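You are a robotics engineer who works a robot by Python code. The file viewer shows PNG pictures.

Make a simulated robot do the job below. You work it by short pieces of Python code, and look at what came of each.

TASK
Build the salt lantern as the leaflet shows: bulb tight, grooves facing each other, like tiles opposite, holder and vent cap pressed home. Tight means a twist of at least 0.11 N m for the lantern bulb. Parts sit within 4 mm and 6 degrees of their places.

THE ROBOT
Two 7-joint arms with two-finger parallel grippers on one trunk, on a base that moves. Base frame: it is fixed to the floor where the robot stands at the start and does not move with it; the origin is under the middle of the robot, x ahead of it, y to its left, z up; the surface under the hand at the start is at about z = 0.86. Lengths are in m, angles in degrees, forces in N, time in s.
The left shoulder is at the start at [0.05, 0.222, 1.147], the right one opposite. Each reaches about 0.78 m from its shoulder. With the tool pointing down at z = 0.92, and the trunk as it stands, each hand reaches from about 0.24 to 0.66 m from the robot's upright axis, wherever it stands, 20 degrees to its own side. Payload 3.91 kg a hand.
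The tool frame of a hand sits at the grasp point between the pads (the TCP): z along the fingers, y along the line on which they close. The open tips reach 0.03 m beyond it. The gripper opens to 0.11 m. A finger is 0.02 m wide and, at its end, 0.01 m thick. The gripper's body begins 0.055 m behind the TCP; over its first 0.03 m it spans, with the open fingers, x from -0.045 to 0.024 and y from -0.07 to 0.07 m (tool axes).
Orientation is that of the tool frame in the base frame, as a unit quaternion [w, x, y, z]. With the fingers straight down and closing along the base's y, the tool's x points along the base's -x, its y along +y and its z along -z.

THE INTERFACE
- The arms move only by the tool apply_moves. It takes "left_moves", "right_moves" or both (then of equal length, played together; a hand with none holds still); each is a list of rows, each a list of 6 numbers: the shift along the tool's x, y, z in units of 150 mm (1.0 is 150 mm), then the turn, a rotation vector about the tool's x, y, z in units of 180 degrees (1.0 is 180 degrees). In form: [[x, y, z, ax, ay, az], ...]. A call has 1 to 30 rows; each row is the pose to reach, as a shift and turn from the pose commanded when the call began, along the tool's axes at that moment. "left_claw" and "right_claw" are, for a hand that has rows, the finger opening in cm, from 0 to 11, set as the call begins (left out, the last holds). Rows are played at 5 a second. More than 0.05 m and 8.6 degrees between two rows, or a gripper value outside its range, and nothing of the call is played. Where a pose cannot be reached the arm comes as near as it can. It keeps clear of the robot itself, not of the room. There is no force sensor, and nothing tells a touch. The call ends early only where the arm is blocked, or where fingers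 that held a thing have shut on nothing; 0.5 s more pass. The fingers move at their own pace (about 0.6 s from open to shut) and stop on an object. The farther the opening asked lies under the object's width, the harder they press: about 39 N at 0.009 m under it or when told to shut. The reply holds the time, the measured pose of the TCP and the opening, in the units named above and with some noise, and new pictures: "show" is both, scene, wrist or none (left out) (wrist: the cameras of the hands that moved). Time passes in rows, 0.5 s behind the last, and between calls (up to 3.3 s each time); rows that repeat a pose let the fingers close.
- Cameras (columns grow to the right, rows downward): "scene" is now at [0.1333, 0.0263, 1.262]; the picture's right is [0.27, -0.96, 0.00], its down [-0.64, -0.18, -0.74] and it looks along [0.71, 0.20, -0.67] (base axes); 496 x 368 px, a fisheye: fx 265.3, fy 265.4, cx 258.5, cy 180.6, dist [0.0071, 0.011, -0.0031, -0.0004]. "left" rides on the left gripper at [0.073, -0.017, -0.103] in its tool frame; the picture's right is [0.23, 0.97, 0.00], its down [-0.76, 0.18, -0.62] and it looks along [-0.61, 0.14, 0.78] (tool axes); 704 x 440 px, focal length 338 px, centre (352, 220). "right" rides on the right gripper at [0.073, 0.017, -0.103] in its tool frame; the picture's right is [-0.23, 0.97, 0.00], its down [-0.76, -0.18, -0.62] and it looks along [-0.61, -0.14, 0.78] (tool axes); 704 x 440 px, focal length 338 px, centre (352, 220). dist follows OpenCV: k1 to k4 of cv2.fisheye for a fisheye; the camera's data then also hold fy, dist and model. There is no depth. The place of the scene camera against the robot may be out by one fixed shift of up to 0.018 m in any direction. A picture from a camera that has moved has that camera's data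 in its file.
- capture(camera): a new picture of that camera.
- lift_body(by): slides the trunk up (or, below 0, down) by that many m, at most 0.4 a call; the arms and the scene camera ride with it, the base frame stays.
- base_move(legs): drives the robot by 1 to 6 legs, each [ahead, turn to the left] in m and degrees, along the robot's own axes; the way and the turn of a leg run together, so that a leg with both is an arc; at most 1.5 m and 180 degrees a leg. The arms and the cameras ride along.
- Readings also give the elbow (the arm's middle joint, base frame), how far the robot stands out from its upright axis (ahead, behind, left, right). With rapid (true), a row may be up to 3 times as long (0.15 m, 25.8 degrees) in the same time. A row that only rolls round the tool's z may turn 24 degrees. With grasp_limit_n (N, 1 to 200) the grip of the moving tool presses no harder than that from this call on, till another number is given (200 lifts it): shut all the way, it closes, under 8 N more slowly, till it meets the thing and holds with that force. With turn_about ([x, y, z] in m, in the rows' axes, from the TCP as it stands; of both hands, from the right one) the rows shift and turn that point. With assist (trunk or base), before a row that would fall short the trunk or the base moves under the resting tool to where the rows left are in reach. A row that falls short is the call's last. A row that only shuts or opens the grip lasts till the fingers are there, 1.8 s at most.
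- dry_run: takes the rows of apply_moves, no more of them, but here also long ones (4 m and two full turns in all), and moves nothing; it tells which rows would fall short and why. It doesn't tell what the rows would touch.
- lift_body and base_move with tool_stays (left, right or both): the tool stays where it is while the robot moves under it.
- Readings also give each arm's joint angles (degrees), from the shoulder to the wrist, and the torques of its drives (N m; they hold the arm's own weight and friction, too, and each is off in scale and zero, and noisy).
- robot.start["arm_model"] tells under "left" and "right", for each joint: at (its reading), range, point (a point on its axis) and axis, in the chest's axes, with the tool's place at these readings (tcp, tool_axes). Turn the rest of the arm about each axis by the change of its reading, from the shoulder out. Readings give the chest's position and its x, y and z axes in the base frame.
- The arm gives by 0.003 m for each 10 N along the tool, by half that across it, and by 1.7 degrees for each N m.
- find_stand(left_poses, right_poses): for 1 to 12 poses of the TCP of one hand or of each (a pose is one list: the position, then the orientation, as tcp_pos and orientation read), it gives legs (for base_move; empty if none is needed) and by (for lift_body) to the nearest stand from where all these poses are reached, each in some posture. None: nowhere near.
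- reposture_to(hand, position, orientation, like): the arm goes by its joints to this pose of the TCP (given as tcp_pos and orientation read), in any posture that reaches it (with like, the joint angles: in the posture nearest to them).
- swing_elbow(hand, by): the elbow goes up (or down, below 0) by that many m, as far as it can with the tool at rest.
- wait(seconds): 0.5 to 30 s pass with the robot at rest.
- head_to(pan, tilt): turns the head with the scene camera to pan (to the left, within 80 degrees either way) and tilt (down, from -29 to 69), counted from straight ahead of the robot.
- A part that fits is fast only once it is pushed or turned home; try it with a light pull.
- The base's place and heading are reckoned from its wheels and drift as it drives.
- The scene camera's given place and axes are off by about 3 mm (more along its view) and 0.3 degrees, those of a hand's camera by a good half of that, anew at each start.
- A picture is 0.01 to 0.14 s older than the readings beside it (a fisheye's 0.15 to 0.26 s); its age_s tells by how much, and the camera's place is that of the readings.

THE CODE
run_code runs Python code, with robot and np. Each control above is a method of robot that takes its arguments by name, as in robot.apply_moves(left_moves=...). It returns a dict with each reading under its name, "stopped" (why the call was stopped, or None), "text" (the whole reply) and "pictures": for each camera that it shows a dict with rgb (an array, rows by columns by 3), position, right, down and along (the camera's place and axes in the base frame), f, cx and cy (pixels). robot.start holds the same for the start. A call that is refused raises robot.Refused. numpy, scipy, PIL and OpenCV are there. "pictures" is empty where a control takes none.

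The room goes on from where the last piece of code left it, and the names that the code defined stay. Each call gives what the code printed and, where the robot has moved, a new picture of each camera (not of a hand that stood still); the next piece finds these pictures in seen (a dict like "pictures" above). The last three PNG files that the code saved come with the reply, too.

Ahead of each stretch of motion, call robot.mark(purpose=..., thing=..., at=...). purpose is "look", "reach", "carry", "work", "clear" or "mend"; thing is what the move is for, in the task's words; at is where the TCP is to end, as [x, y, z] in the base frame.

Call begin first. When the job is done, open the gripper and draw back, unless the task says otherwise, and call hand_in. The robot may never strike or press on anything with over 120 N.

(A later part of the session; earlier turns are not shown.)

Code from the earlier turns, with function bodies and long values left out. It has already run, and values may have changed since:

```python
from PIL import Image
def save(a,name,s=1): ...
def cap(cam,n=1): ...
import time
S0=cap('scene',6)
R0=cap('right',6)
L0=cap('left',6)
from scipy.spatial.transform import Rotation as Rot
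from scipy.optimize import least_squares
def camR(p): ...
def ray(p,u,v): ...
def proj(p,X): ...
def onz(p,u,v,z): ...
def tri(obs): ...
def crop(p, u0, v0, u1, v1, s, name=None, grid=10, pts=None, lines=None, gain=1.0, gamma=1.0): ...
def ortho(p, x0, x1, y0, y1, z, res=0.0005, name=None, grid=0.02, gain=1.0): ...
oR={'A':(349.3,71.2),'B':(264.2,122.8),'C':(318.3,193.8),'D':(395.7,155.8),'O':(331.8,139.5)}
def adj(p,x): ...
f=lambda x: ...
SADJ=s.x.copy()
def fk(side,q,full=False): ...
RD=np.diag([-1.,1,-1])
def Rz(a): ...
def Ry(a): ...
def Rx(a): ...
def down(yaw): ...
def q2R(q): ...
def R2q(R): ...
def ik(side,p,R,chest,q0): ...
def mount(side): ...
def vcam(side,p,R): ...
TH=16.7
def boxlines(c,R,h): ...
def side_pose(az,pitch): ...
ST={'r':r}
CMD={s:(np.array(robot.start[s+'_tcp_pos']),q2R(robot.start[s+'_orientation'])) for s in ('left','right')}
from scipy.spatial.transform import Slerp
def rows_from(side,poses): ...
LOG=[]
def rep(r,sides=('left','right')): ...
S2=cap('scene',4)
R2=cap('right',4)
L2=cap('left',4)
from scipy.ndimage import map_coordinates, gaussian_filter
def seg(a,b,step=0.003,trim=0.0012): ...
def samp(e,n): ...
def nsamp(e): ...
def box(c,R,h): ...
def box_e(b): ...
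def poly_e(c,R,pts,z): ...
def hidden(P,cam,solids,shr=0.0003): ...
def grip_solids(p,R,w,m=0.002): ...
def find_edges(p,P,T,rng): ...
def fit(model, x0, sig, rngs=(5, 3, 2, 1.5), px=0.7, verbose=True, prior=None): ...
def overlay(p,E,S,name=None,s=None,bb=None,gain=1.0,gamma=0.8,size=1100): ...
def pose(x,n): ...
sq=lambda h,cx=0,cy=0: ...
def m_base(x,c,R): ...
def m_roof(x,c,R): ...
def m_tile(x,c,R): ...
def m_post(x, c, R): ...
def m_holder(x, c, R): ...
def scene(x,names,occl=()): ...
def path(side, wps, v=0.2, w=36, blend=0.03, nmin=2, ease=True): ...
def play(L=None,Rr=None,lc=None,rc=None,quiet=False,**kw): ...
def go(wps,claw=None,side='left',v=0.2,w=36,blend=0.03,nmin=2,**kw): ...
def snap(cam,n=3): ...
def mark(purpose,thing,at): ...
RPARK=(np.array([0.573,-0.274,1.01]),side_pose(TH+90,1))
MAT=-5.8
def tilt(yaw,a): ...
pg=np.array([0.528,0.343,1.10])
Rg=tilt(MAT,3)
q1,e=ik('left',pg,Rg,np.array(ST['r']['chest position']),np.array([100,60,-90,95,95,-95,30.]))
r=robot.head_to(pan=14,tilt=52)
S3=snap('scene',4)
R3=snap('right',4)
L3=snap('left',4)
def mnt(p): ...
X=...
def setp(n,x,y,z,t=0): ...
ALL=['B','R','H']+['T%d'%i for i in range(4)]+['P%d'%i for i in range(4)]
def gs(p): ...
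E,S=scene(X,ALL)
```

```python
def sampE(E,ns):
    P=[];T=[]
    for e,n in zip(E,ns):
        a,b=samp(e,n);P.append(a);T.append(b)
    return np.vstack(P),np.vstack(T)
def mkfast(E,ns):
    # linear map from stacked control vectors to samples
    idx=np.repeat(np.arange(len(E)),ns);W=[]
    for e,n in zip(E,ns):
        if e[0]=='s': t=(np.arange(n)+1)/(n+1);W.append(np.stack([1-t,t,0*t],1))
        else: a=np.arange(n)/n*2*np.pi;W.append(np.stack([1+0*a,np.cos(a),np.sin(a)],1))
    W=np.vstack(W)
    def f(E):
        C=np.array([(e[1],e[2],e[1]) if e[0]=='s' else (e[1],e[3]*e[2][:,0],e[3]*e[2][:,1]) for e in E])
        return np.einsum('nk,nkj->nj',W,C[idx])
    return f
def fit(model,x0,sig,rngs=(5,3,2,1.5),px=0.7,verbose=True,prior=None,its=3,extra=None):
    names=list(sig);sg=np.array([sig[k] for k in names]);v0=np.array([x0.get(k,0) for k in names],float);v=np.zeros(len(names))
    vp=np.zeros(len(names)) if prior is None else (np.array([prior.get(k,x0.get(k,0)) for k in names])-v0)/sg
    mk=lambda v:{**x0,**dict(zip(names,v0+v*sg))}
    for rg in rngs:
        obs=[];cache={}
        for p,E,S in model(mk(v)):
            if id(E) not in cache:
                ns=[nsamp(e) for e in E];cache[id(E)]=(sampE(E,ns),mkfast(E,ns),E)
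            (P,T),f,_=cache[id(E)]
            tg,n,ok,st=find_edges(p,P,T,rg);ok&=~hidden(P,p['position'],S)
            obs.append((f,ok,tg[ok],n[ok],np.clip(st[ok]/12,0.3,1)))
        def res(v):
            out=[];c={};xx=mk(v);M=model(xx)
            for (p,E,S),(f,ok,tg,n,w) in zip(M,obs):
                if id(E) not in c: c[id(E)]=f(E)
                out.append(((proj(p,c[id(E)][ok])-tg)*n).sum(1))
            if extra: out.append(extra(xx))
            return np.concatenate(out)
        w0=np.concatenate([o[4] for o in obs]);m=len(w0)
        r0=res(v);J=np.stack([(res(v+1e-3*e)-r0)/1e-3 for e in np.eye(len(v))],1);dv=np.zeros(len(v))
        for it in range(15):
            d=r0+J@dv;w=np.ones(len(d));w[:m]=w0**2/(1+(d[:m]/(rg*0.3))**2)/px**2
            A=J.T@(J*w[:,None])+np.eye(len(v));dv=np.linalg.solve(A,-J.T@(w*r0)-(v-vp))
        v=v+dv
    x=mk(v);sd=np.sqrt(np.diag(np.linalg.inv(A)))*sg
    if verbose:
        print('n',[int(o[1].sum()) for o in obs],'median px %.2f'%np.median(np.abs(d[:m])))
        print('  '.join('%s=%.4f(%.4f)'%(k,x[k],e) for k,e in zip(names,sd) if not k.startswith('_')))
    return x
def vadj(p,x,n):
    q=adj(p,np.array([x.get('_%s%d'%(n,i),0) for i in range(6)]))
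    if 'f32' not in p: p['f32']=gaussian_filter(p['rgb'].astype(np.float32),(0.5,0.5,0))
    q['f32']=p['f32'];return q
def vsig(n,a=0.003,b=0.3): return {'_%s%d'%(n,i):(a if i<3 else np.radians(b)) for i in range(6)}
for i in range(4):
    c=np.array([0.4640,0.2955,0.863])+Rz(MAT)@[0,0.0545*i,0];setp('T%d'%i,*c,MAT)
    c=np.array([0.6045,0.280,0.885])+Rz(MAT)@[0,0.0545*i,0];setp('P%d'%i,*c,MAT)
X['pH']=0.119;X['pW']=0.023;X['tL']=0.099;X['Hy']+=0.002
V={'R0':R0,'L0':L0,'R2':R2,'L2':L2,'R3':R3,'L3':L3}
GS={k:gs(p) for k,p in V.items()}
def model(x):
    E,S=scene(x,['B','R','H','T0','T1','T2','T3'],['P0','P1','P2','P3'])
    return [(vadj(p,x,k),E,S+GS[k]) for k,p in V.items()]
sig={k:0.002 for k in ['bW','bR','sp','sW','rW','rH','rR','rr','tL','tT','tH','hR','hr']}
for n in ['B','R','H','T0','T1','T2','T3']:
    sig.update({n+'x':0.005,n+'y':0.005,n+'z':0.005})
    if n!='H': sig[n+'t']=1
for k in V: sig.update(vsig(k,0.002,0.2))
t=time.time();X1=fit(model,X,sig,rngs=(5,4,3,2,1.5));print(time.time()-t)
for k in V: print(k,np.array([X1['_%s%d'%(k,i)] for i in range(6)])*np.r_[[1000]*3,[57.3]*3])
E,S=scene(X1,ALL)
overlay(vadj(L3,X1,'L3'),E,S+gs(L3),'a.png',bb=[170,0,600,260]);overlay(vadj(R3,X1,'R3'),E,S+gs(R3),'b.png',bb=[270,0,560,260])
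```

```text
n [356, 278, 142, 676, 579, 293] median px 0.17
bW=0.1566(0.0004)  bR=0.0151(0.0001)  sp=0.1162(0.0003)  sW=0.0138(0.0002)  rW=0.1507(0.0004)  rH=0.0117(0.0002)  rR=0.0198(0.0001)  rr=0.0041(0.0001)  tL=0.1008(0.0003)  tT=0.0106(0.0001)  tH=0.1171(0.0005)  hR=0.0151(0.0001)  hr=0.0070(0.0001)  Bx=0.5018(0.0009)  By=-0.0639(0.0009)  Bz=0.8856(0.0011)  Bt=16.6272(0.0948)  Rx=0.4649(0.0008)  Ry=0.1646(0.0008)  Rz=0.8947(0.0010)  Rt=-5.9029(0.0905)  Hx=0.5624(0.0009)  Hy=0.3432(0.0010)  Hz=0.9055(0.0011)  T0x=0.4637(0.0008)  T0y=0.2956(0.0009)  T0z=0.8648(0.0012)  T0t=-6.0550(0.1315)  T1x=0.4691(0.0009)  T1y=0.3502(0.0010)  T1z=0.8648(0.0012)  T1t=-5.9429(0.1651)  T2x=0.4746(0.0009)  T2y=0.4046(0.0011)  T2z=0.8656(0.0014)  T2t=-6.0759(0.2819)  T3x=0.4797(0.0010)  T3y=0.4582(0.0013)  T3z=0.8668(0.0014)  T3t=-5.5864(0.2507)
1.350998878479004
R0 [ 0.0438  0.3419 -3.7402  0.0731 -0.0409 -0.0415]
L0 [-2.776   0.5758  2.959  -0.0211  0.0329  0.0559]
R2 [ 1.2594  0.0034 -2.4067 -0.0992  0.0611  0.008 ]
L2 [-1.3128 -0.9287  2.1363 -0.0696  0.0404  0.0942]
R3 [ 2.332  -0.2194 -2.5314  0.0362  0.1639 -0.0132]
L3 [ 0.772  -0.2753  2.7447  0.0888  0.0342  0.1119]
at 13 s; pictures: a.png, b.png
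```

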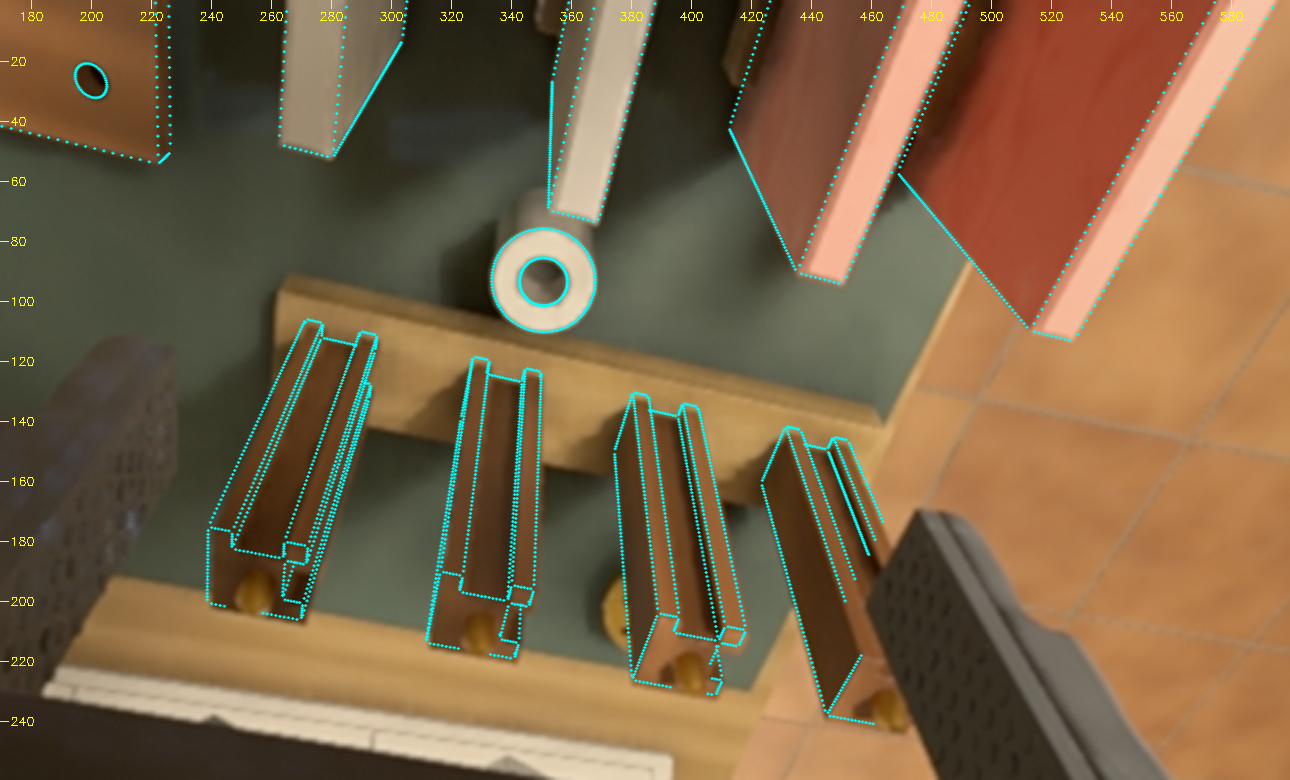

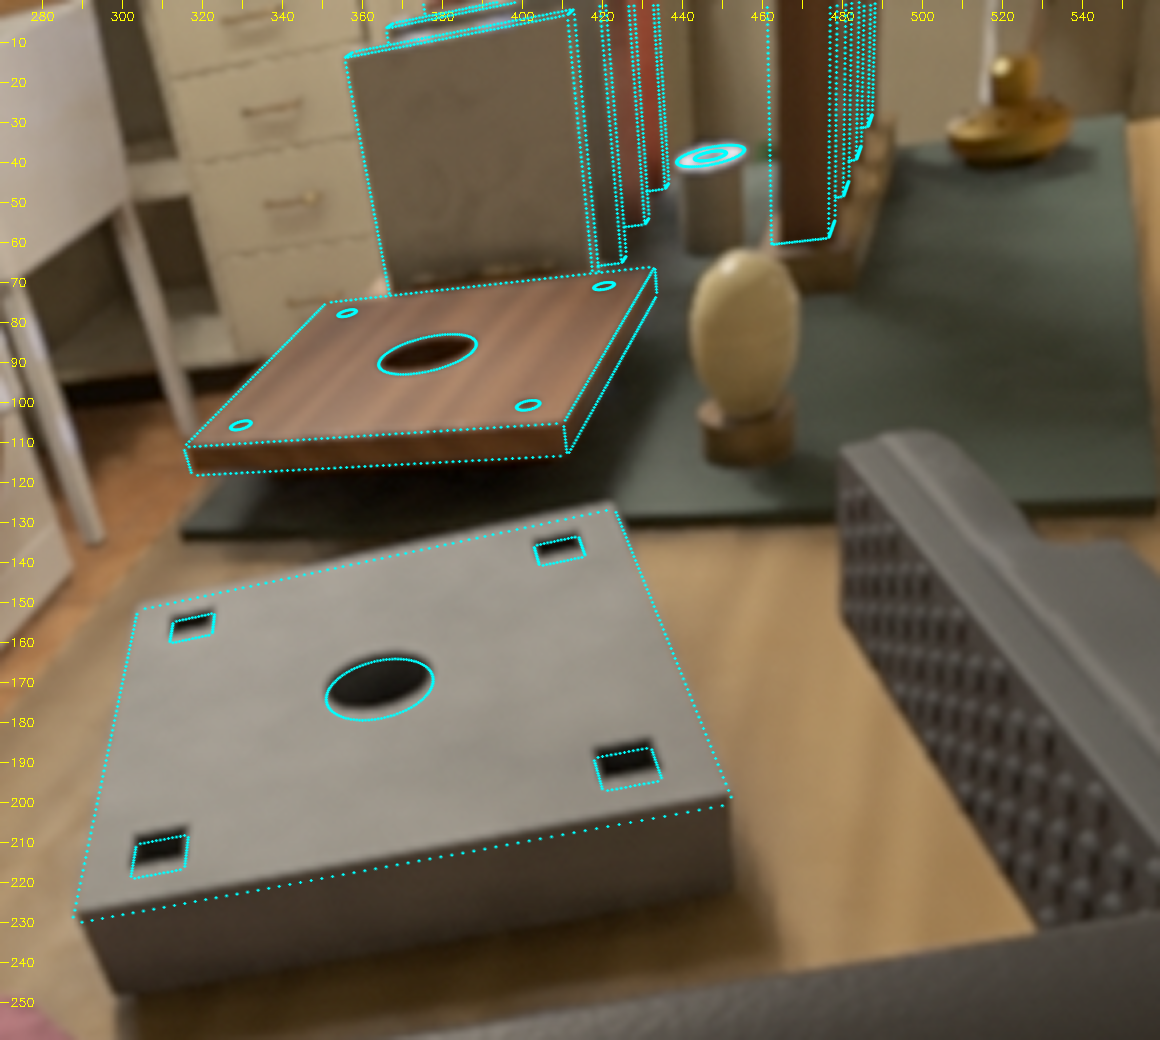

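```python
print(tri([(vadj(R3,X1,'R3'),364.5,170.5),(vadj(R0,X1,'R0'),*oR['O'])]))
X2=dict(X1);X2['Bz']=0.888;X2['Bx']-=0.001;X2['By']+=0.0005;X2['bH']=0.028
S3a=adj(S3,SADJ);S0a=adj(S0,SADJ)
V={'R0':R0,'L0':L0,'R2':R2,'L2':L2,'R3':R3,'L3':L3,'S3':S3a,'S0':S0a}
GS={k:gs(p) for k,p in V.items()}
def vadj(p,x,n):
    q=adj(p,np.array([x.get('_%s%d'%(n,i),0) for i in range(6)]))
    if 'f32' not in p: p['f32']=gaussian_filter(p['rgb'].astype(np.float32),(0.5,0.5,0))
    q['f32']=p['f32'];c=p['cam'][0]
    q['f']=p['f']*(1+x.get('f'+c,0));q['cx']=p['cx']+x.get('cx'+c,0);q['cy']=p['cy']+x.get('cy'+c,0)
    if 'fy' in p:q['fy']=p['fy']*(1+x.get('f'+c,0))
    return q
def model(x):
    E,S=scene(x,ALL)
    return [(vadj(p,x,k),E,S+GS[k]) for k,p in V.items()]
sig={k:0.002 for k in ['bW','bR','sp','sW','rW','rH','rR','rr','tL','tT','tH','hR','hr','pW','gW','gD','pH']}
for n in ALL:
    sig.update({n+'x':0.005,n+'y':0.005,n+'z':0.005})
    if n!='H': sig[n+'t']=1
for k in V: sig.update(vsig(k,0.002,0.2) if k[0]!='S' else vsig(k,0.006,0.4))
pr={k:0 for k in sig if k[0]=='_'}
X2=fit(model,X2,sig,rngs=(4,3,3,3,2,2,1.5),prior=pr)
for k in V: print(k,np.array([X2['_%s%d'%(k,i)] for i in range(6)])*np.r_[[1000]*3,[57.3]*3])
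sig2={**sig,'fl':0.01,'fr':0.01,'cxl':3,'cyl':3,'cxr':3,'cyr':3,'fs':0.01}
X3=fit(model,X2,sig2,rngs=(3,2,2,1.5),prior=pr)
for k in V: print(k,np.array([X3['_%s%d'%(k,i)] for i in range(6)])*np.r_[[1000]*3,[57.3]*3])
E,S=scene(X2,ALL)
overlay(vadj(L3,X2,'L3'),E,S+gs(L3),'a.png',bb=[220,60,480,250]);overlay(vadj(R3,X2,'R3'),E,S+gs(R3),'b.png',bb=[270,0,560,260]);overlay(vadj(S3a,X2,'S3'),E,S+gs(S3),'c.png')
```

```text
(array([ 0.5013, -0.0634,  0.8863]), [array([-0.5,  0.4]), array([0.4, 0.5])])
n [548, 267, 378, 1121, 822, 1029, 1450, 1070] median px 0.20
bW=0.1559(0.0004)  bR=0.0150(0.0001)  sp=0.1157(0.0003)  sW=0.0137(0.0001)  rW=0.1502(0.0003)  rH=0.0115(0.0002)  rR=0.0198(0.0001)  rr=0.0041(0.0001)  tL=0.1003(0.0003)  tT=0.0106(0.0001)  tH=0.1162(0.0004)  hR=0.0150(0.0001)  hr=0.0069(0.0001)  pW=0.0236(0.0001)  gW=0.0107(0.0001)  gD=-0.0000(0.0001)  pH=0.1180(0.0003)  Bx=0.5005(0.0008)  By=-0.0628(0.0008)  Bz=0.8875(0.0009)  Bt=16.6483(0.0856)  Rx=0.4642(0.0007)  Ry=0.1646(0.0007)  Rz=0.8957(0.0009)  Rt=-5.9419(0.0833)  Hx=0.5612(0.0008)  Hy=0.3426(0.0009)  Hz=0.9066(0.0009)  T0x=0.4628(0.0008)  T0y=0.2952(0.0008)  T0z=0.8669(0.0010)  T0t=-6.0440(0.1224)  T1x=0.4682(0.0008)  T1y=0.3496(0.0009)  T1z=0.8671(0.0010)  T1t=-5.8892(0.1518)  T2x=0.4738(0.0008)  T2y=0.4037(0.0010)  T2z=0.8675(0.0011)  T2t=-5.8500(0.1958)  T3x=0.4793(0.0009)  T3y=0.4580(0.0011)  T3z=0.8675(0.0011)  T3t=-5.5616(0.2129)  P0x=0.6064(0.0008)  P0y=0.2802(0.0008)  P0z=0.8848(0.0010)  P0t=-6.1577(0.2519)  P1x=0.6118(0.0009)  P1y=0.3346(0.0009)  P1z=0.8850(0.0010)  P1t=-5.8807(0.2965)  P2x=0.6172(0.0009)  P2y=0.3890(0.0010)  P2z=0.8852(0.0010)  P2t=-5.1545(0.3532)  P3x=0.6229(0.0010)  P3y=0.4435(0.0011)  P3z=0.8849(0.0010)  P3t=-4.8684(0.4079)
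R0 [-0.1654  0.744  -3.9495  0.0902 -0.0055 -0.0534]
L0 [-2.5809  0.851   3.3745  0.0273 -0.0351  0.0646]
R2 [ 1.8119  1.0455 -3.1793  0.0546 -0.0362  0.0056]
L2 [-1.3434 -0.32    2.0806  0.0105 -0.0394  0.0574]
R3 [ 1.4716 -1.4595 -2.7658  0.1877  0.1659 -0.0523]
L3 [-0.1568 -1.0198  3.1586  0.0789  0.0868  0.1021]
S3 [ 4.245  -0.1555 -0.0262 -0.2247 -0.0108 -0.194 ]
S0 [ 1.3015  1.513  -0.5034 -0.168   0.0714 -0.3161]
n [543, 268, 378, 1154, 822, 1021, 1457, 1041] median px 0.20
bW=0.1560(0.0004)  bR=0.0150(0.0001)  sp=0.1159(0.0003)  sW=0.0137(0.0001)  rW=0.1503(0.0004)  rH=0.0115(0.0002)  rR=0.0198(0.0001)  rr=0.0041(0.0001)  tL=0.1004(0.0003)  tT=0.0106(0.0001)  tH=0.1160(0.0004)  hR=0.0151(0.0001)  hr=0.0069(0.0001)  pW=0.0237(0.0001)  gW=0.0107(0.0001)  gD=-0.0001(0.0001)  pH=0.1179(0.0004)  Bx=0.5003(0.0008)  By=-0.0624(0.0009)  Bz=0.8892(0.0010)  Bt=16.6810(0.0864)  Rx=0.4641(0.0008)  Ry=0.1650(0.0008)  Rz=0.8967(0.0009)  Rt=-5.8859(0.0840)  Hx=0.5613(0.0009)  Hy=0.3436(0.0009)  Hz=0.9072(0.0010)  T0x=0.4628(0.0008)  T0y=0.2957(0.0008)  T0z=0.8678(0.0010)  T0t=-5.8435(0.1279)  T1x=0.4681(0.0008)  T1y=0.3501(0.0009)  T1z=0.8679(0.0011)  T1t=-5.6210(0.1604)  T2x=0.4737(0.0008)  T2y=0.4043(0.0010)  T2z=0.8683(0.0011)  T2t=-5.4802(0.2045)  T3x=0.4791(0.0009)  T3y=0.4586(0.0011)  T3z=0.8683(0.0011)  T3t=-5.1648(0.2228)  P0x=0.6065(0.0009)  P0y=0.2810(0.0008)  P0z=0.8858(0.0010)  P0t=-6.1788(0.2518)  P1x=0.6121(0.0009)  P1y=0.3356(0.0009)  P1z=0.8859(0.0010)  P1t=-5.8832(0.2984)  P2x=0.6176(0.0009)  P2y=0.3903(0.0010)  P2z=0.8858(0.0011)  P2t=-4.9844(0.3532)  P3x=0.6233(0.0010)  P3y=0.4452(0.0011)  P3z=0.8853(0.0011)  P3t=-4.5046(0.4123)  fl=-0.0093(0.0026)  fr=-0.0023(0.0023)  cxl=-1.8192(0.4059)  cyl=-1.0771(0.6676)  cxr=-1.6116(0.6040)  cyr=-0.2614(0.5903)  fs=0.0015(0.0031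)
R0 [-0.4427 -0.3151 -2.9334  0.0984 -0.0689 -0.096 ]
L0 [-1.2866  0.4873  1.3765  0.064  -0.1588  0.0077]
R2 [ 1.2777  0.0154 -1.9964  0.0244 -0.0941 -0.0075]
L2 [-0.5936 -0.6185  0.024  -0.0458 -0.1631  0.0021]
R3 [ 0.4422 -0.6338 -0.2706  0.0496  0.0172 -0.0689]
L3 [ 0.1835 -0.5155  2.0557 -0.0137 -0.0916 -0.0045]
S3 [ 2.826  -0.001   1.1163 -0.0935  0.003  -0.2667]
S0 [ 0.3574  1.5641  0.7329 -0.1056  0.0662 -0.4182]
at 13 s; pictures: a.png, b.png, c.png
```

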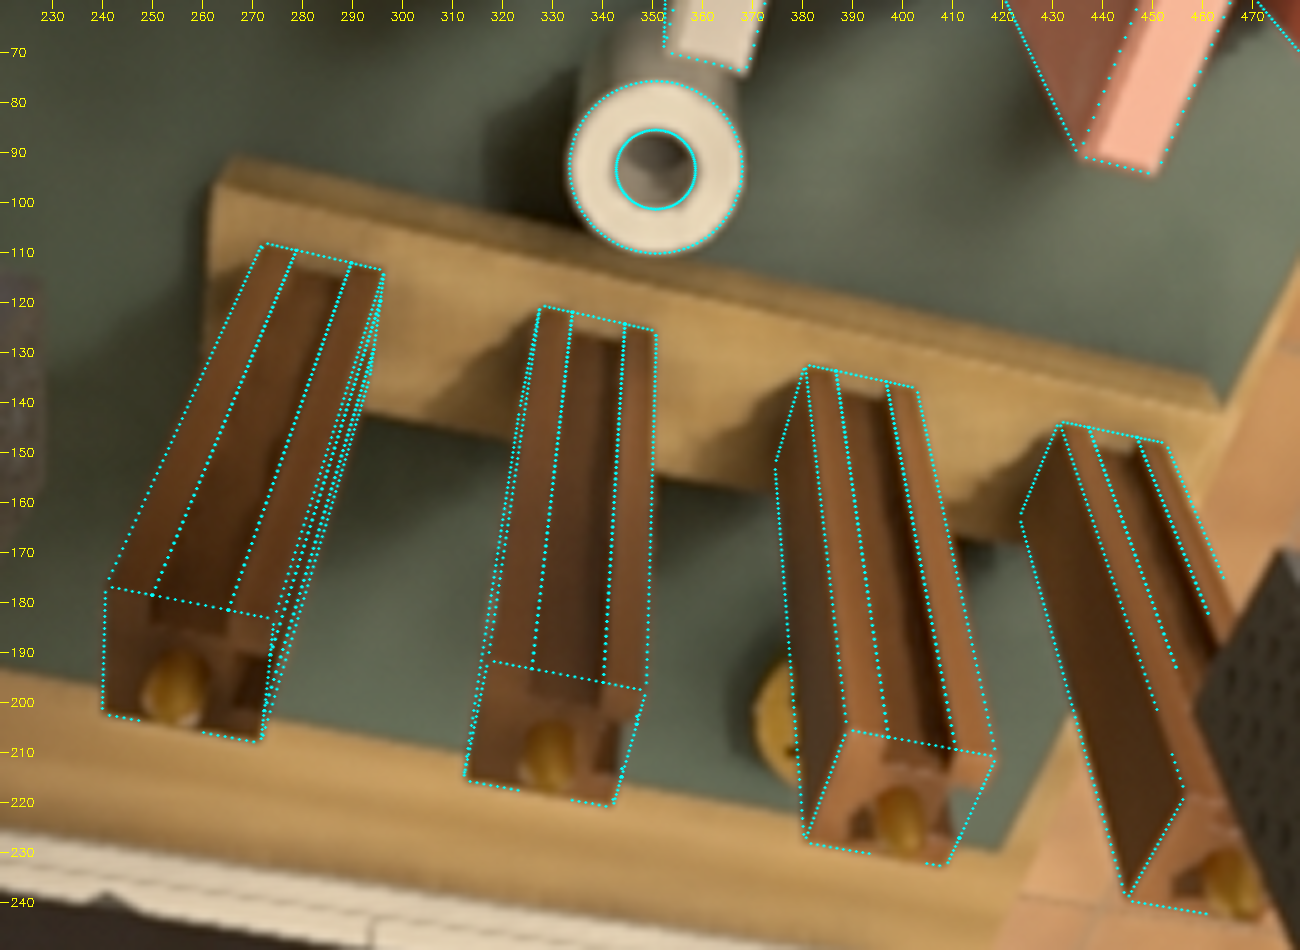

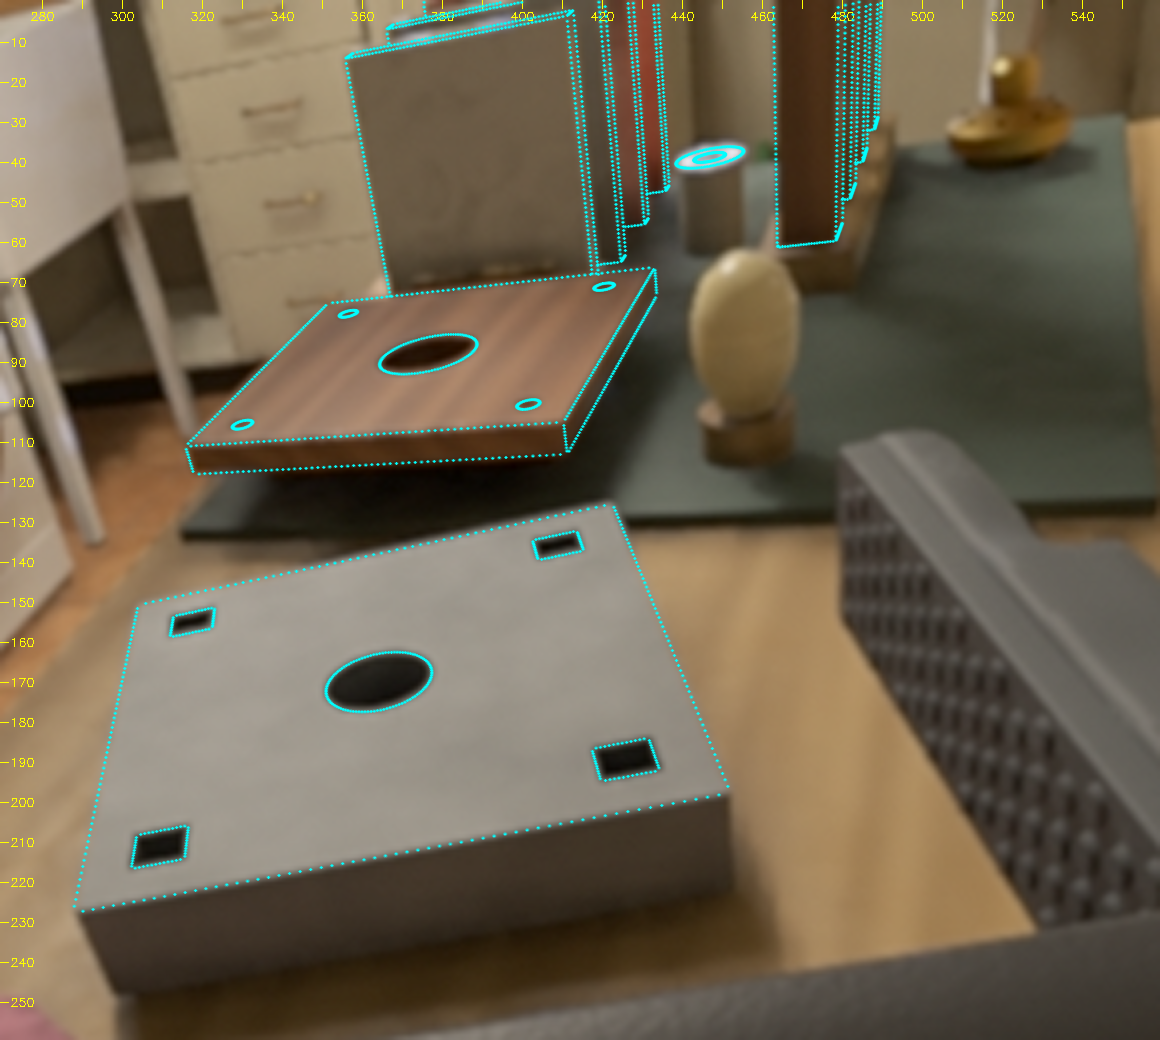

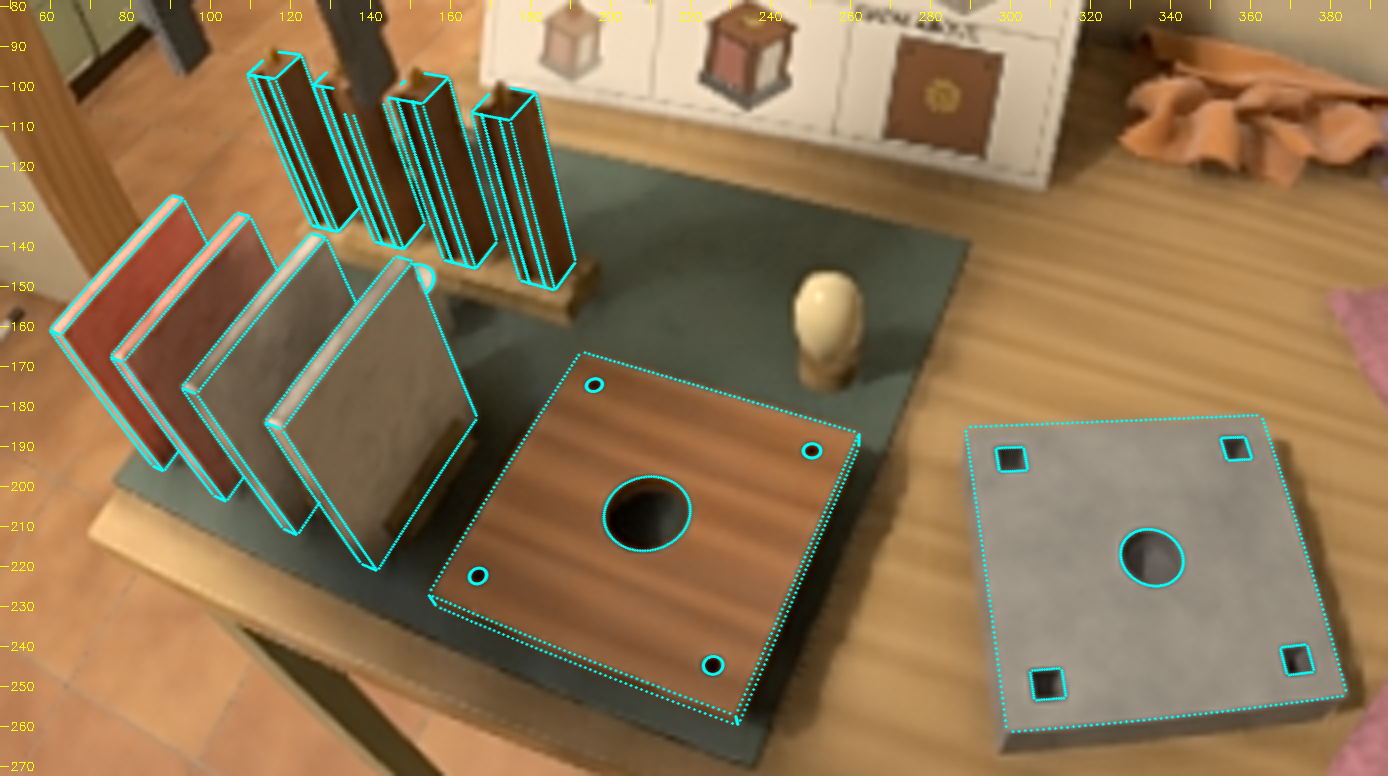

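```python
X=dict(X2);X['gD']=0.005;X['gW']=0.0113;X['hH']=0.04;X['bH']=0.025
La=vadj(L3,X,'L3');G=grip_solids(*L3['meas']['left'],0.11,0)
E=sum([box_e(b) for b in G[1:]],[])
La0=vadj(L0,X,'L0');G0=grip_solids(*L0['meas']['left'],0.11,0);E0=sum([box_e(b) for b in G0[1:]],[])
overlay(La0,E0,[],'a.png',bb=[90,90,600,310],gamma=0.6)
def body(p,R):
    t,M=mount('left');t=np.array([0.072,-0.017,-0.1045])
    return [box(p+R@[-0.0105,0,-0.07],R,[0.0345,0.07,0.015]),box(p+R@(t-M[:,2]*0.0115),R@M,[0.021,0.021,0.0115])]
overlay(vadj(S0a,X,'S0'),E0+sum([box_e(b) for b in body(*L0['meas']['left'])],[]),[],'b.png',bb=[0,0,200,190],gamma=0.6)
overlay(vadj(S3a,X,'S3'),E+sum([box_e(b) for b in body(*L3['meas']['left'])],[]),[],'c.png',bb=[20,0,170,120],gamma=0.6)
```

```text
at 13 s; pictures: a.png, b.png, c.png
```

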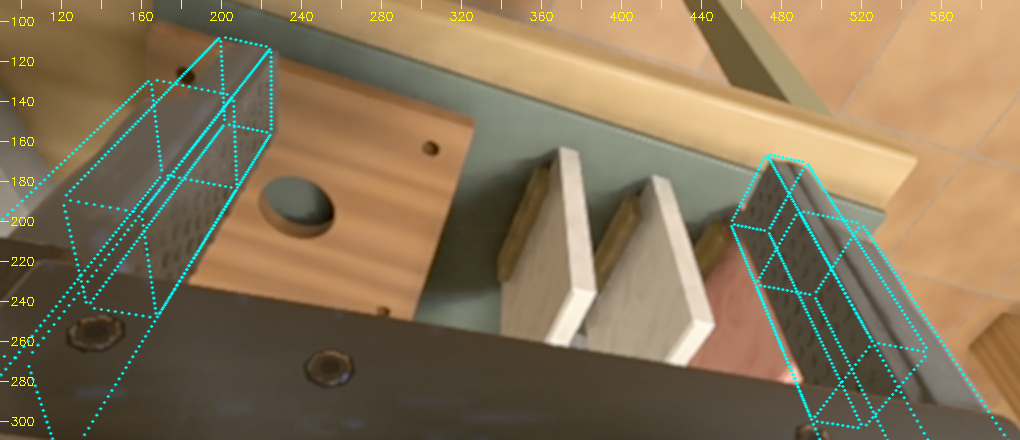

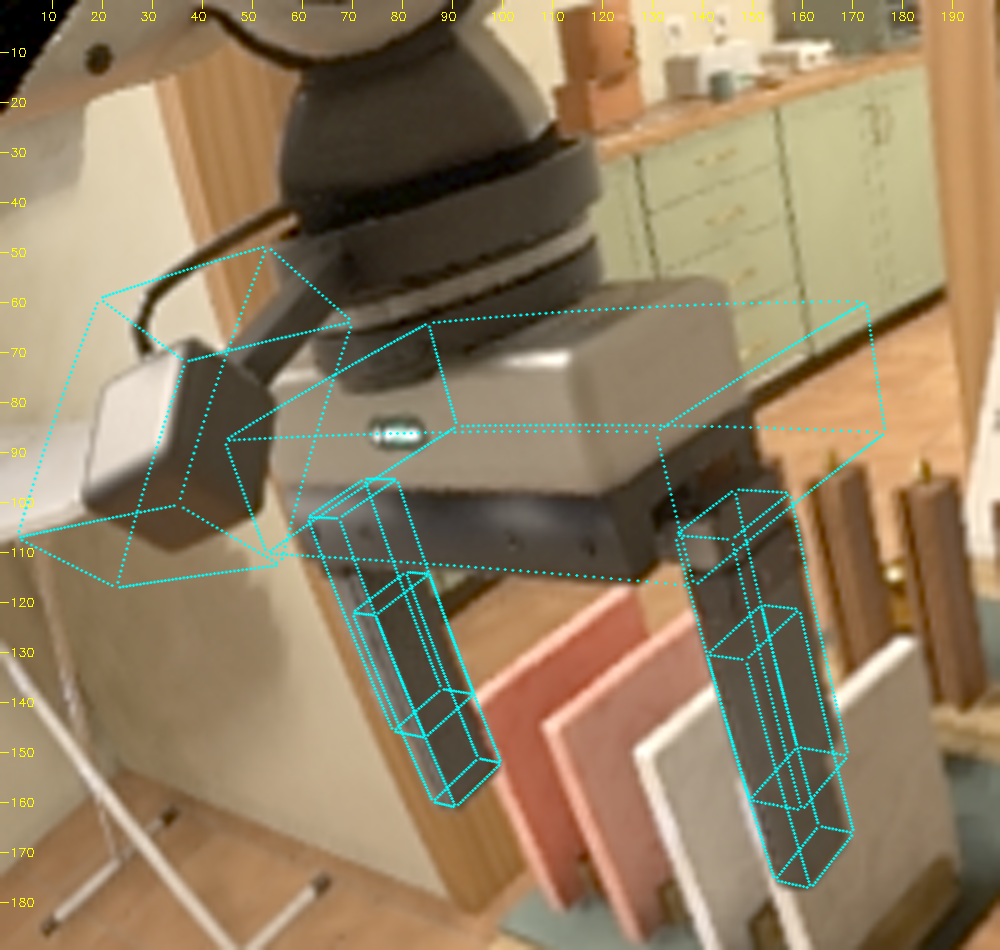

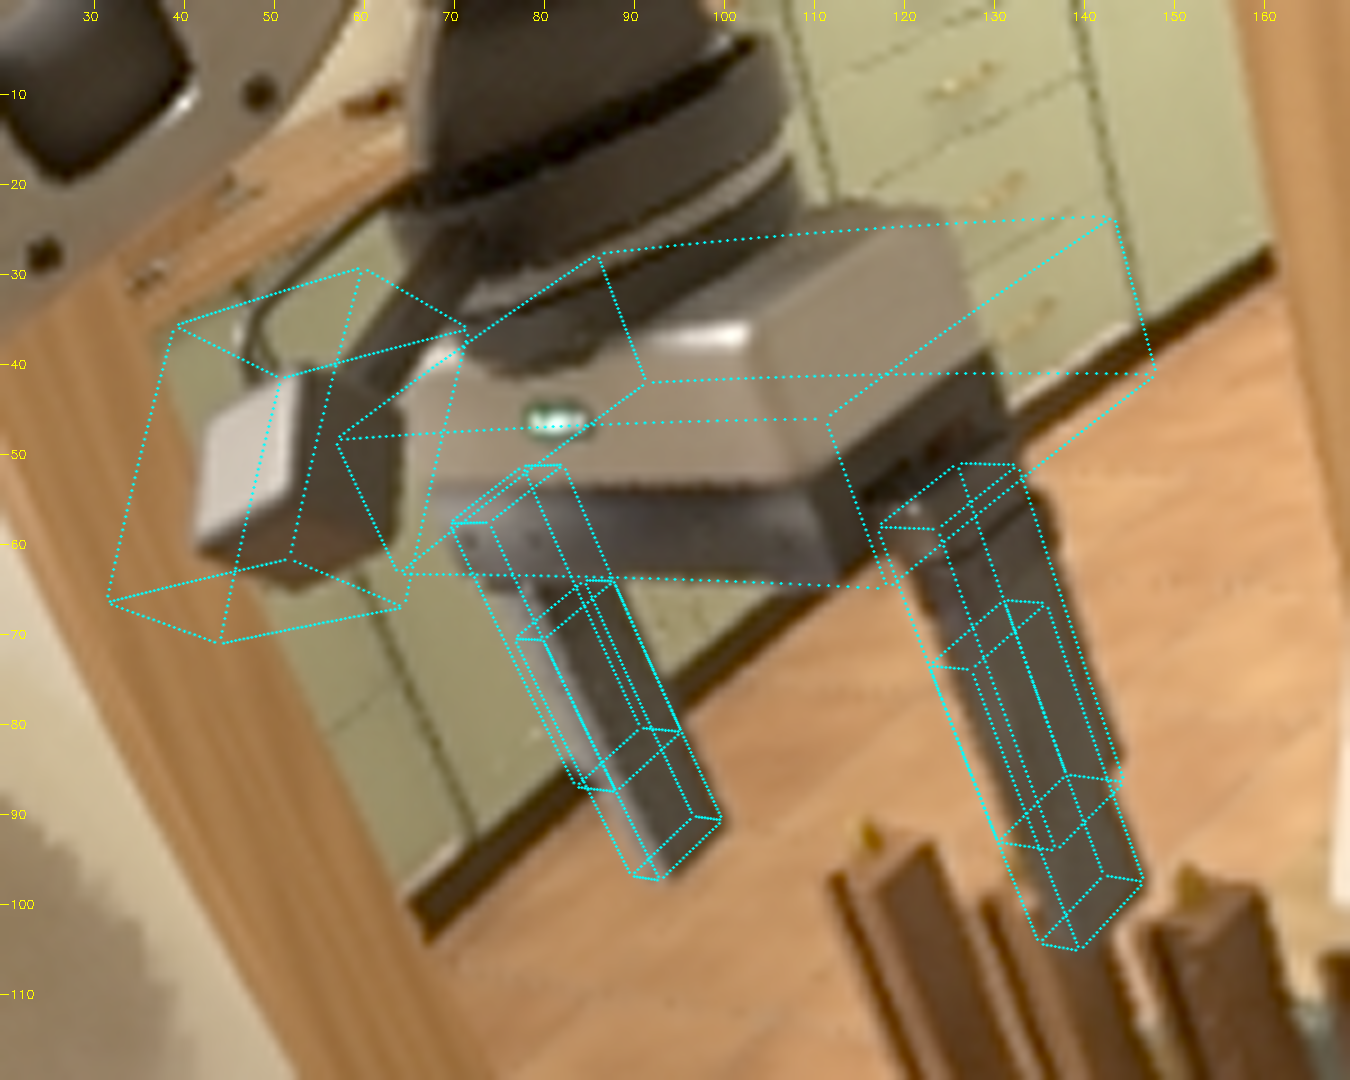

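```python
Ms=[]
for k in ('L0','L2','L3'):
    t,M=mnt(vadj(V[k],X,k));Ms.append(M);print(t,np.degrees(Rot.from_matrix(M@mount('left')[1].T).as_rotvec()))
ML=Rot.from_matrix(Ms).mean().as_matrix()
a=crop(L0,205,100,245,170,12,gamma=0.7);b=crop(L0,445,155,500,225,12,gamma=0.7);Image.fromarray(np.hstack([a,b])).save('a.png')
uv=np.array([(228.5,116),(228,155),(475.3,169),(457.5,201)])
def f(v):
    c=dict(position=v[:3],right=ML[:,0],down=ML[:,1],along=ML[:,2],f=338.1,cx=352,cy=220);h=v[3]
    return (proj(c,np.array([(h,-.055,.03),(-h,-.055,.03),(h,.055,.03),(-h,.055,.03)]))-uv).ravel()
s=least_squares(f,[0.073,-0.017,-0.103,0.01]);print(s.x,s.fun)
Hc=pose(X,'H')[0];Mm=Rz(-5.9)
print('tile back',(Mm.T@(pose(X,'T1')[0]-Hc))[0]+0.0505,'post front',(Mm.T@(pose(X,'P1')[0]-Hc))[0]-0.012)
for al in (7,8,9):
    R=tilt(0,al);p=np.array([0,0,Hc[2]-0.009])-R[:,2]*0.021
    print(al,p,[ (p+R@np.array(q)).round(4)[[0,2]] for q in [(-.045,0,-.055),(-.045,0,-.085),(.024,0,-.055),(.024,0,-.075),(.083,0,-.09),(0.01,0,.03)]])
```

```text
[ 0.0723 -0.0161 -0.1059] [-0.0061  0.0295  0.0724]
[ 0.072  -0.0177 -0.1047] [-0.0393 -0.0955  0.0585]
[ 0.0717 -0.0187 -0.1049] [-0.1074 -0.0052 -0.0704]
[ 0.0724 -0.0177 -0.1057  0.0092] [-0.1539 -0.0831  0.1297  0.2813 -0.47   -0.1442  0.5443 -0.0569]
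tile back -0.042737205493329516 post front 0.039173829287133685
7 [-0.0026  0.      0.9184] [array([0.0354, 0.9785]), array([0.0317, 1.0082]), array([-0.0331,  0.9701]), array([-0.0355,  0.9899]), array([-0.0959,  0.9976]), array([-0.0088,  0.8874])]
8 [-0.0029  0.      0.9183] [array([0.034 , 0.9791]), array([0.0298, 1.0088]), array([-0.0343,  0.9695]), array([-0.0371,  0.9893]), array([-0.0976,  0.9959]), array([-0.0087,  0.8872])]
9 [-0.0033  0.      0.9183] [array([0.0326, 0.9797]), array([0.0279, 1.0093]), array([-0.0356,  0.9689]), array([-0.0387,  0.9886]), array([-0.0993,  0.9942]), array([-0.0085,  0.8871])]
at 13 s; pictures: a.png
```

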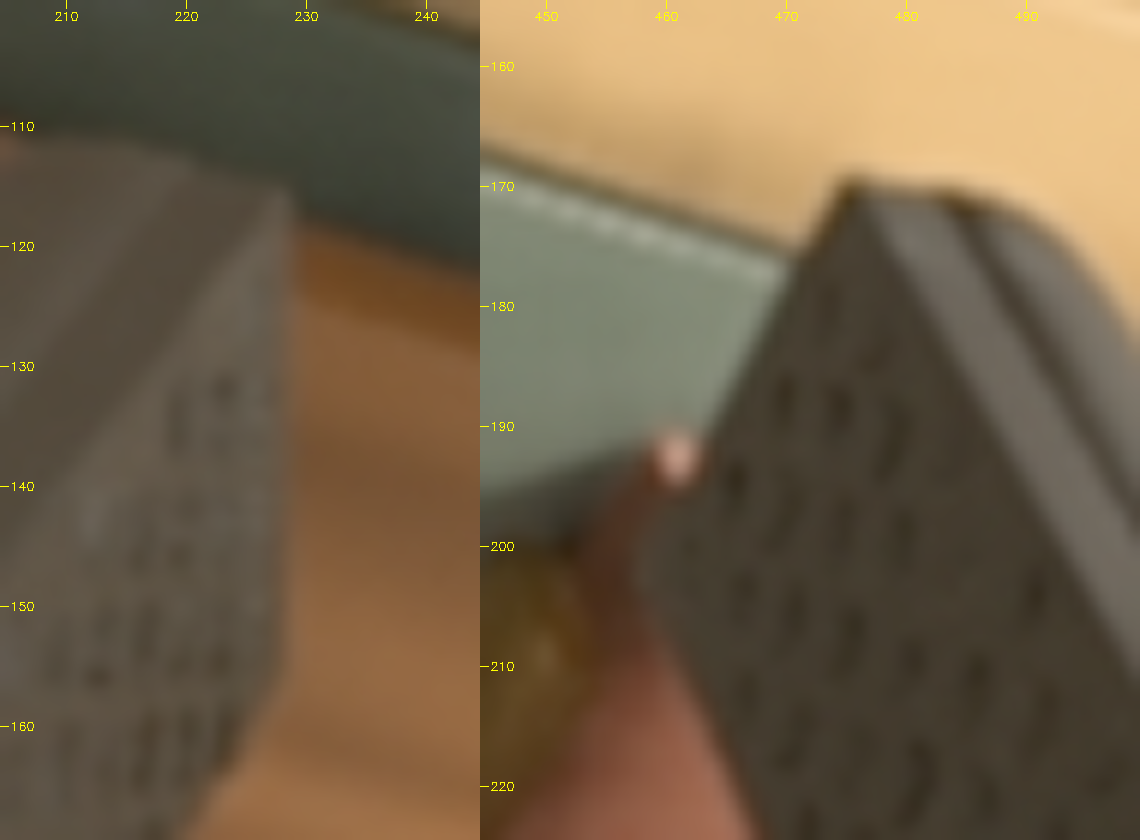

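```python
MAT=-5.9
TL=np.array([0.0724,-0.0177,-0.1055])
def lcam(p,src='meas'):
    t,R=p[src]['left'];q=dict(p);q['given']=(p['position'].copy(),camR(p)) if 'given' not in p else p['given']
    q['position']=t+R@TL;q['right'],q['down'],q['along']=(R@ML).T
    return q
Rh=tilt(MAT,8);ph=Hc+[0,0,-0.009]-Rh[:,2]*0.021
mark('reach','holder',ph)
r=go([(ph+[0,0,0.11],Rh),(ph+[0,0,0.055],Rh)],claw=5.5,v=0.15)
L4=lcam(snap('left'))
def locate(p,names,occl=(),x=None,sig=None,rngs=(6,4,3,2,1.5),name='a.png',bb=None):
    # camera pose against parts that are known
    x=x or X;E,S=scene(x,names,occl);S=S+gs(p)
    y=fit(lambda y:[(vadj(p,y,'c'),E,S)],{},sig or vsig('c',0.002,0.2),rngs=rngs,verbose=False)
    print('cam corr mm/deg',np.array([y['_c%d'%i] for i in range(6)])*np.r_[[1000]*3,[57.3]*3])
    q=vadj(p,y,'c')
    if name: overlay(q,E,S,name,bb=bb)
    return q
def tcp_of(q):
    R=camR(q)@ML.T;return q['position']-R@TL,R
def rv(A,B): return np.degrees(Rot.from_matrix(A@B.T).as_rotvec())
q=locate(L4,['H','P0','P1','P2','P3'],['T0','T1','T2','T3'])
t,R=tcp_of(q);print('tcp by vision - cmd',(t-CMD['left'][0])*1000,rv(R,CMD['left'][1]))
```

```text
t 15.2 stopped None chest [0.1188, -0.001, 1.216]
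left [0.5578 0.3435 0.9713] err mm [-0.5  0.6 -2. ] deg [0.19 0.18 0.05] w 0.0547 
   q [84.2, 70.1, -93.5, 105.3, 81.4, -75.2, 30.7] tau [7.89, 0.56, 7.91, 0.35, -0.02, 0.14, -0.08]
cam corr mm/deg [-0.7744 -0.4132  1.6481 -0.1519  0.023  -0.0454]
tcp by vision - cmd [-1.0466  0.239  -0.1676] [0.1905 0.0275 0.1016]
at 15 s; pictures: scene, left, a.png
```

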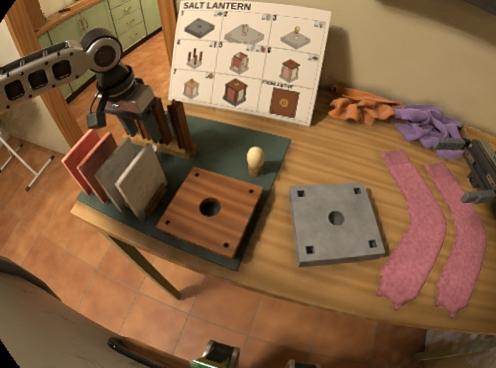

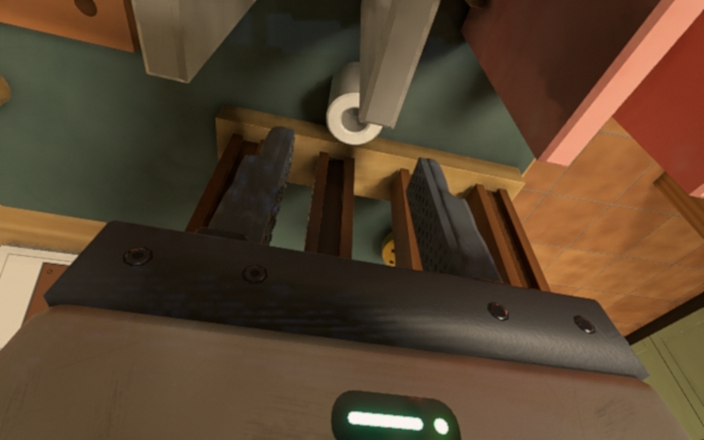

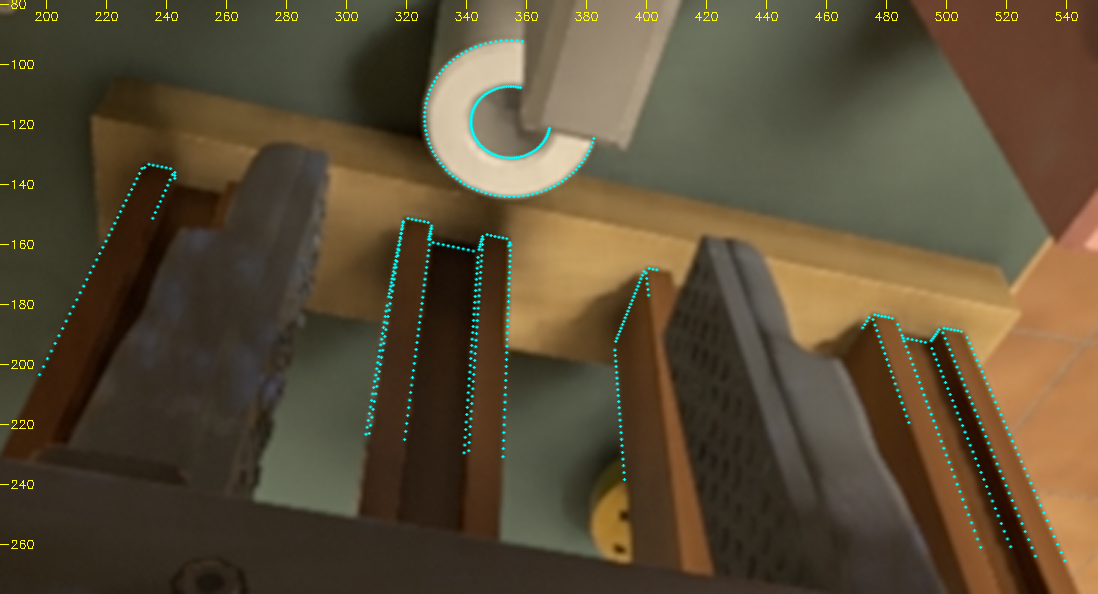

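```python
ph=ph+[0.0007,0,0]
r=go([(ph,Rh)],v=0.08)
L5=lcam(snap('left'),'cmd')
q=locate(L5,['H','P0','P1','P2','P3'],['T0','T1','T2','T3'],name=None)
t,R=tcp_of(q);print('tcp by vision - cmd',(t-CMD['left'][0])*1000,rv(R,CMD['left'][1]))
if not r['stopped'] and np.linalg.norm(t-ph)<0.003:
    r=play(L=[CMD['left']],lc=0)
    L6=lcam(snap('left'),'cmd')
    q=locate(L6,['H','P0','P1','P2','P3'],['T0','T1','T2','T3'])
```

```text
t 16.8 stopped None chest [0.1187, -0.001, 1.216]
left [0.559  0.3425 0.9187] err mm [-0.  -0.4  0.4] deg [ 0.3   0.06 -0.06] w 0.0547 
   q [77.6, 67.7, -95.5, 102.0, 77.2, -67.8, 31.4] tau [8.48, 3.34, 7.78, 1.01, 0.02, 0.03, -0.05]
cam corr mm/deg [-0.9015 -0.5747  0.6207 -0.0819 -0.1004  0.0407]
tcp by vision - cmd [-0.7398 -0.7733  0.7531] [-0.0292 -0.0892 -0.0982]
t 17.3 stopped None chest [0.1188, -0.0011, 1.216]
left [0.5594 0.3425 0.9185] err mm [ 0.4 -0.4  0.2] deg [-0.17 -0.03  0.03] w 0.0289 
   q [77.5, 68.0, -95.4, 102.0, 77.4, -67.4, 31.0] tau [8.42, 1.39, 7.95, 1.15, -0.02, 0.04, -0.01]
cam corr mm/deg [-0.4977  0.1773  0.2134 -0.0563 -0.0495 -0.148 ]
at 17 s; pictures: scene, left, a.png
```

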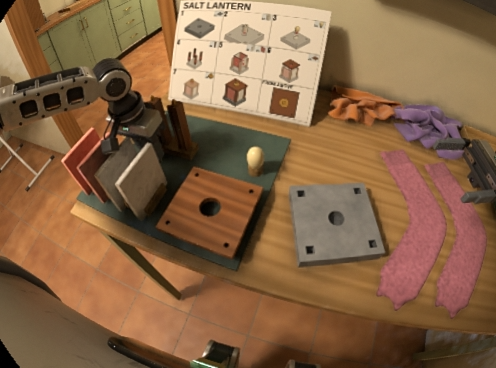

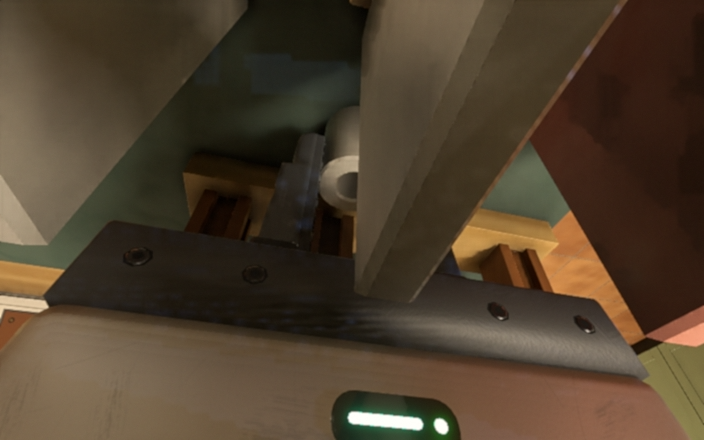

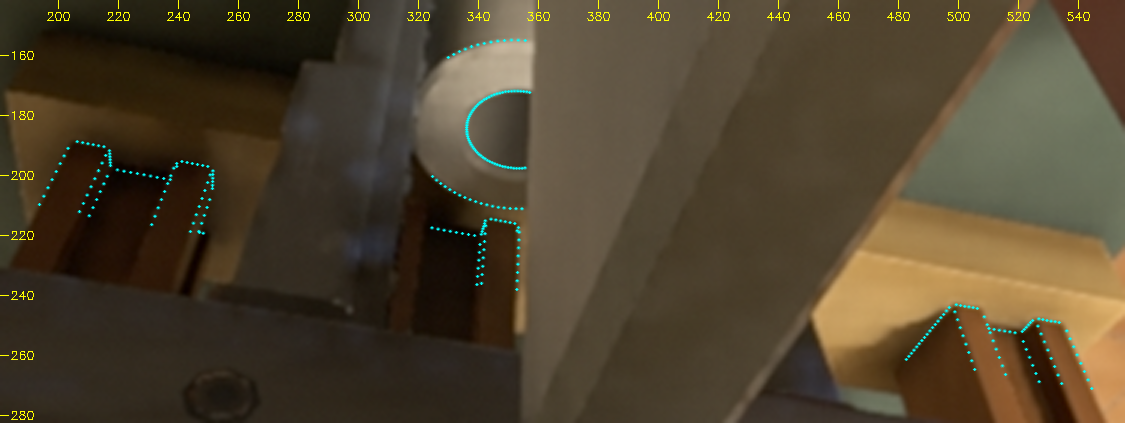

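```python
Bc,BR=pose(X,'B')
off=ph-Hc  # tcp minus holder top
pa=Bc+[0,0,0.0405+0.007]+off
mark('carry','holder',pa-[0,0,0.018])
up=ph+[0,0,0.095]
r=go([(up,Rh),(up+Mm@[0,-0.11,0],Rh),(pa+[0,0,0.04],Rh),(pa,Rh)],v=0.18,blend=0.025)
L7=lcam(snap('left',4),'cmd');R7=snap('right',4);S7=adj(snap('scene',4),SADJ)
crop(L7,270,60,450,240,6,'a.png');crop(R7,310,90,420,200,9,'b.png')
```

```text
t 21.3 stopped None chest [0.1188, -0.0011, 1.216]
left [ 0.5    -0.0619  0.9475] err mm [1.7 0.6 0.7] deg [-0.17 -0.03  0.03] w 0.0288 
   q [81.2, 4.8, -96.3, 95.8, 72.4, -83.4, 87.1] tau [10.52, -0.47, 8.22, 1.24, -0.04, 0.0, -0.02]
at 21 s; pictures: scene, left, a.png, b.png
```

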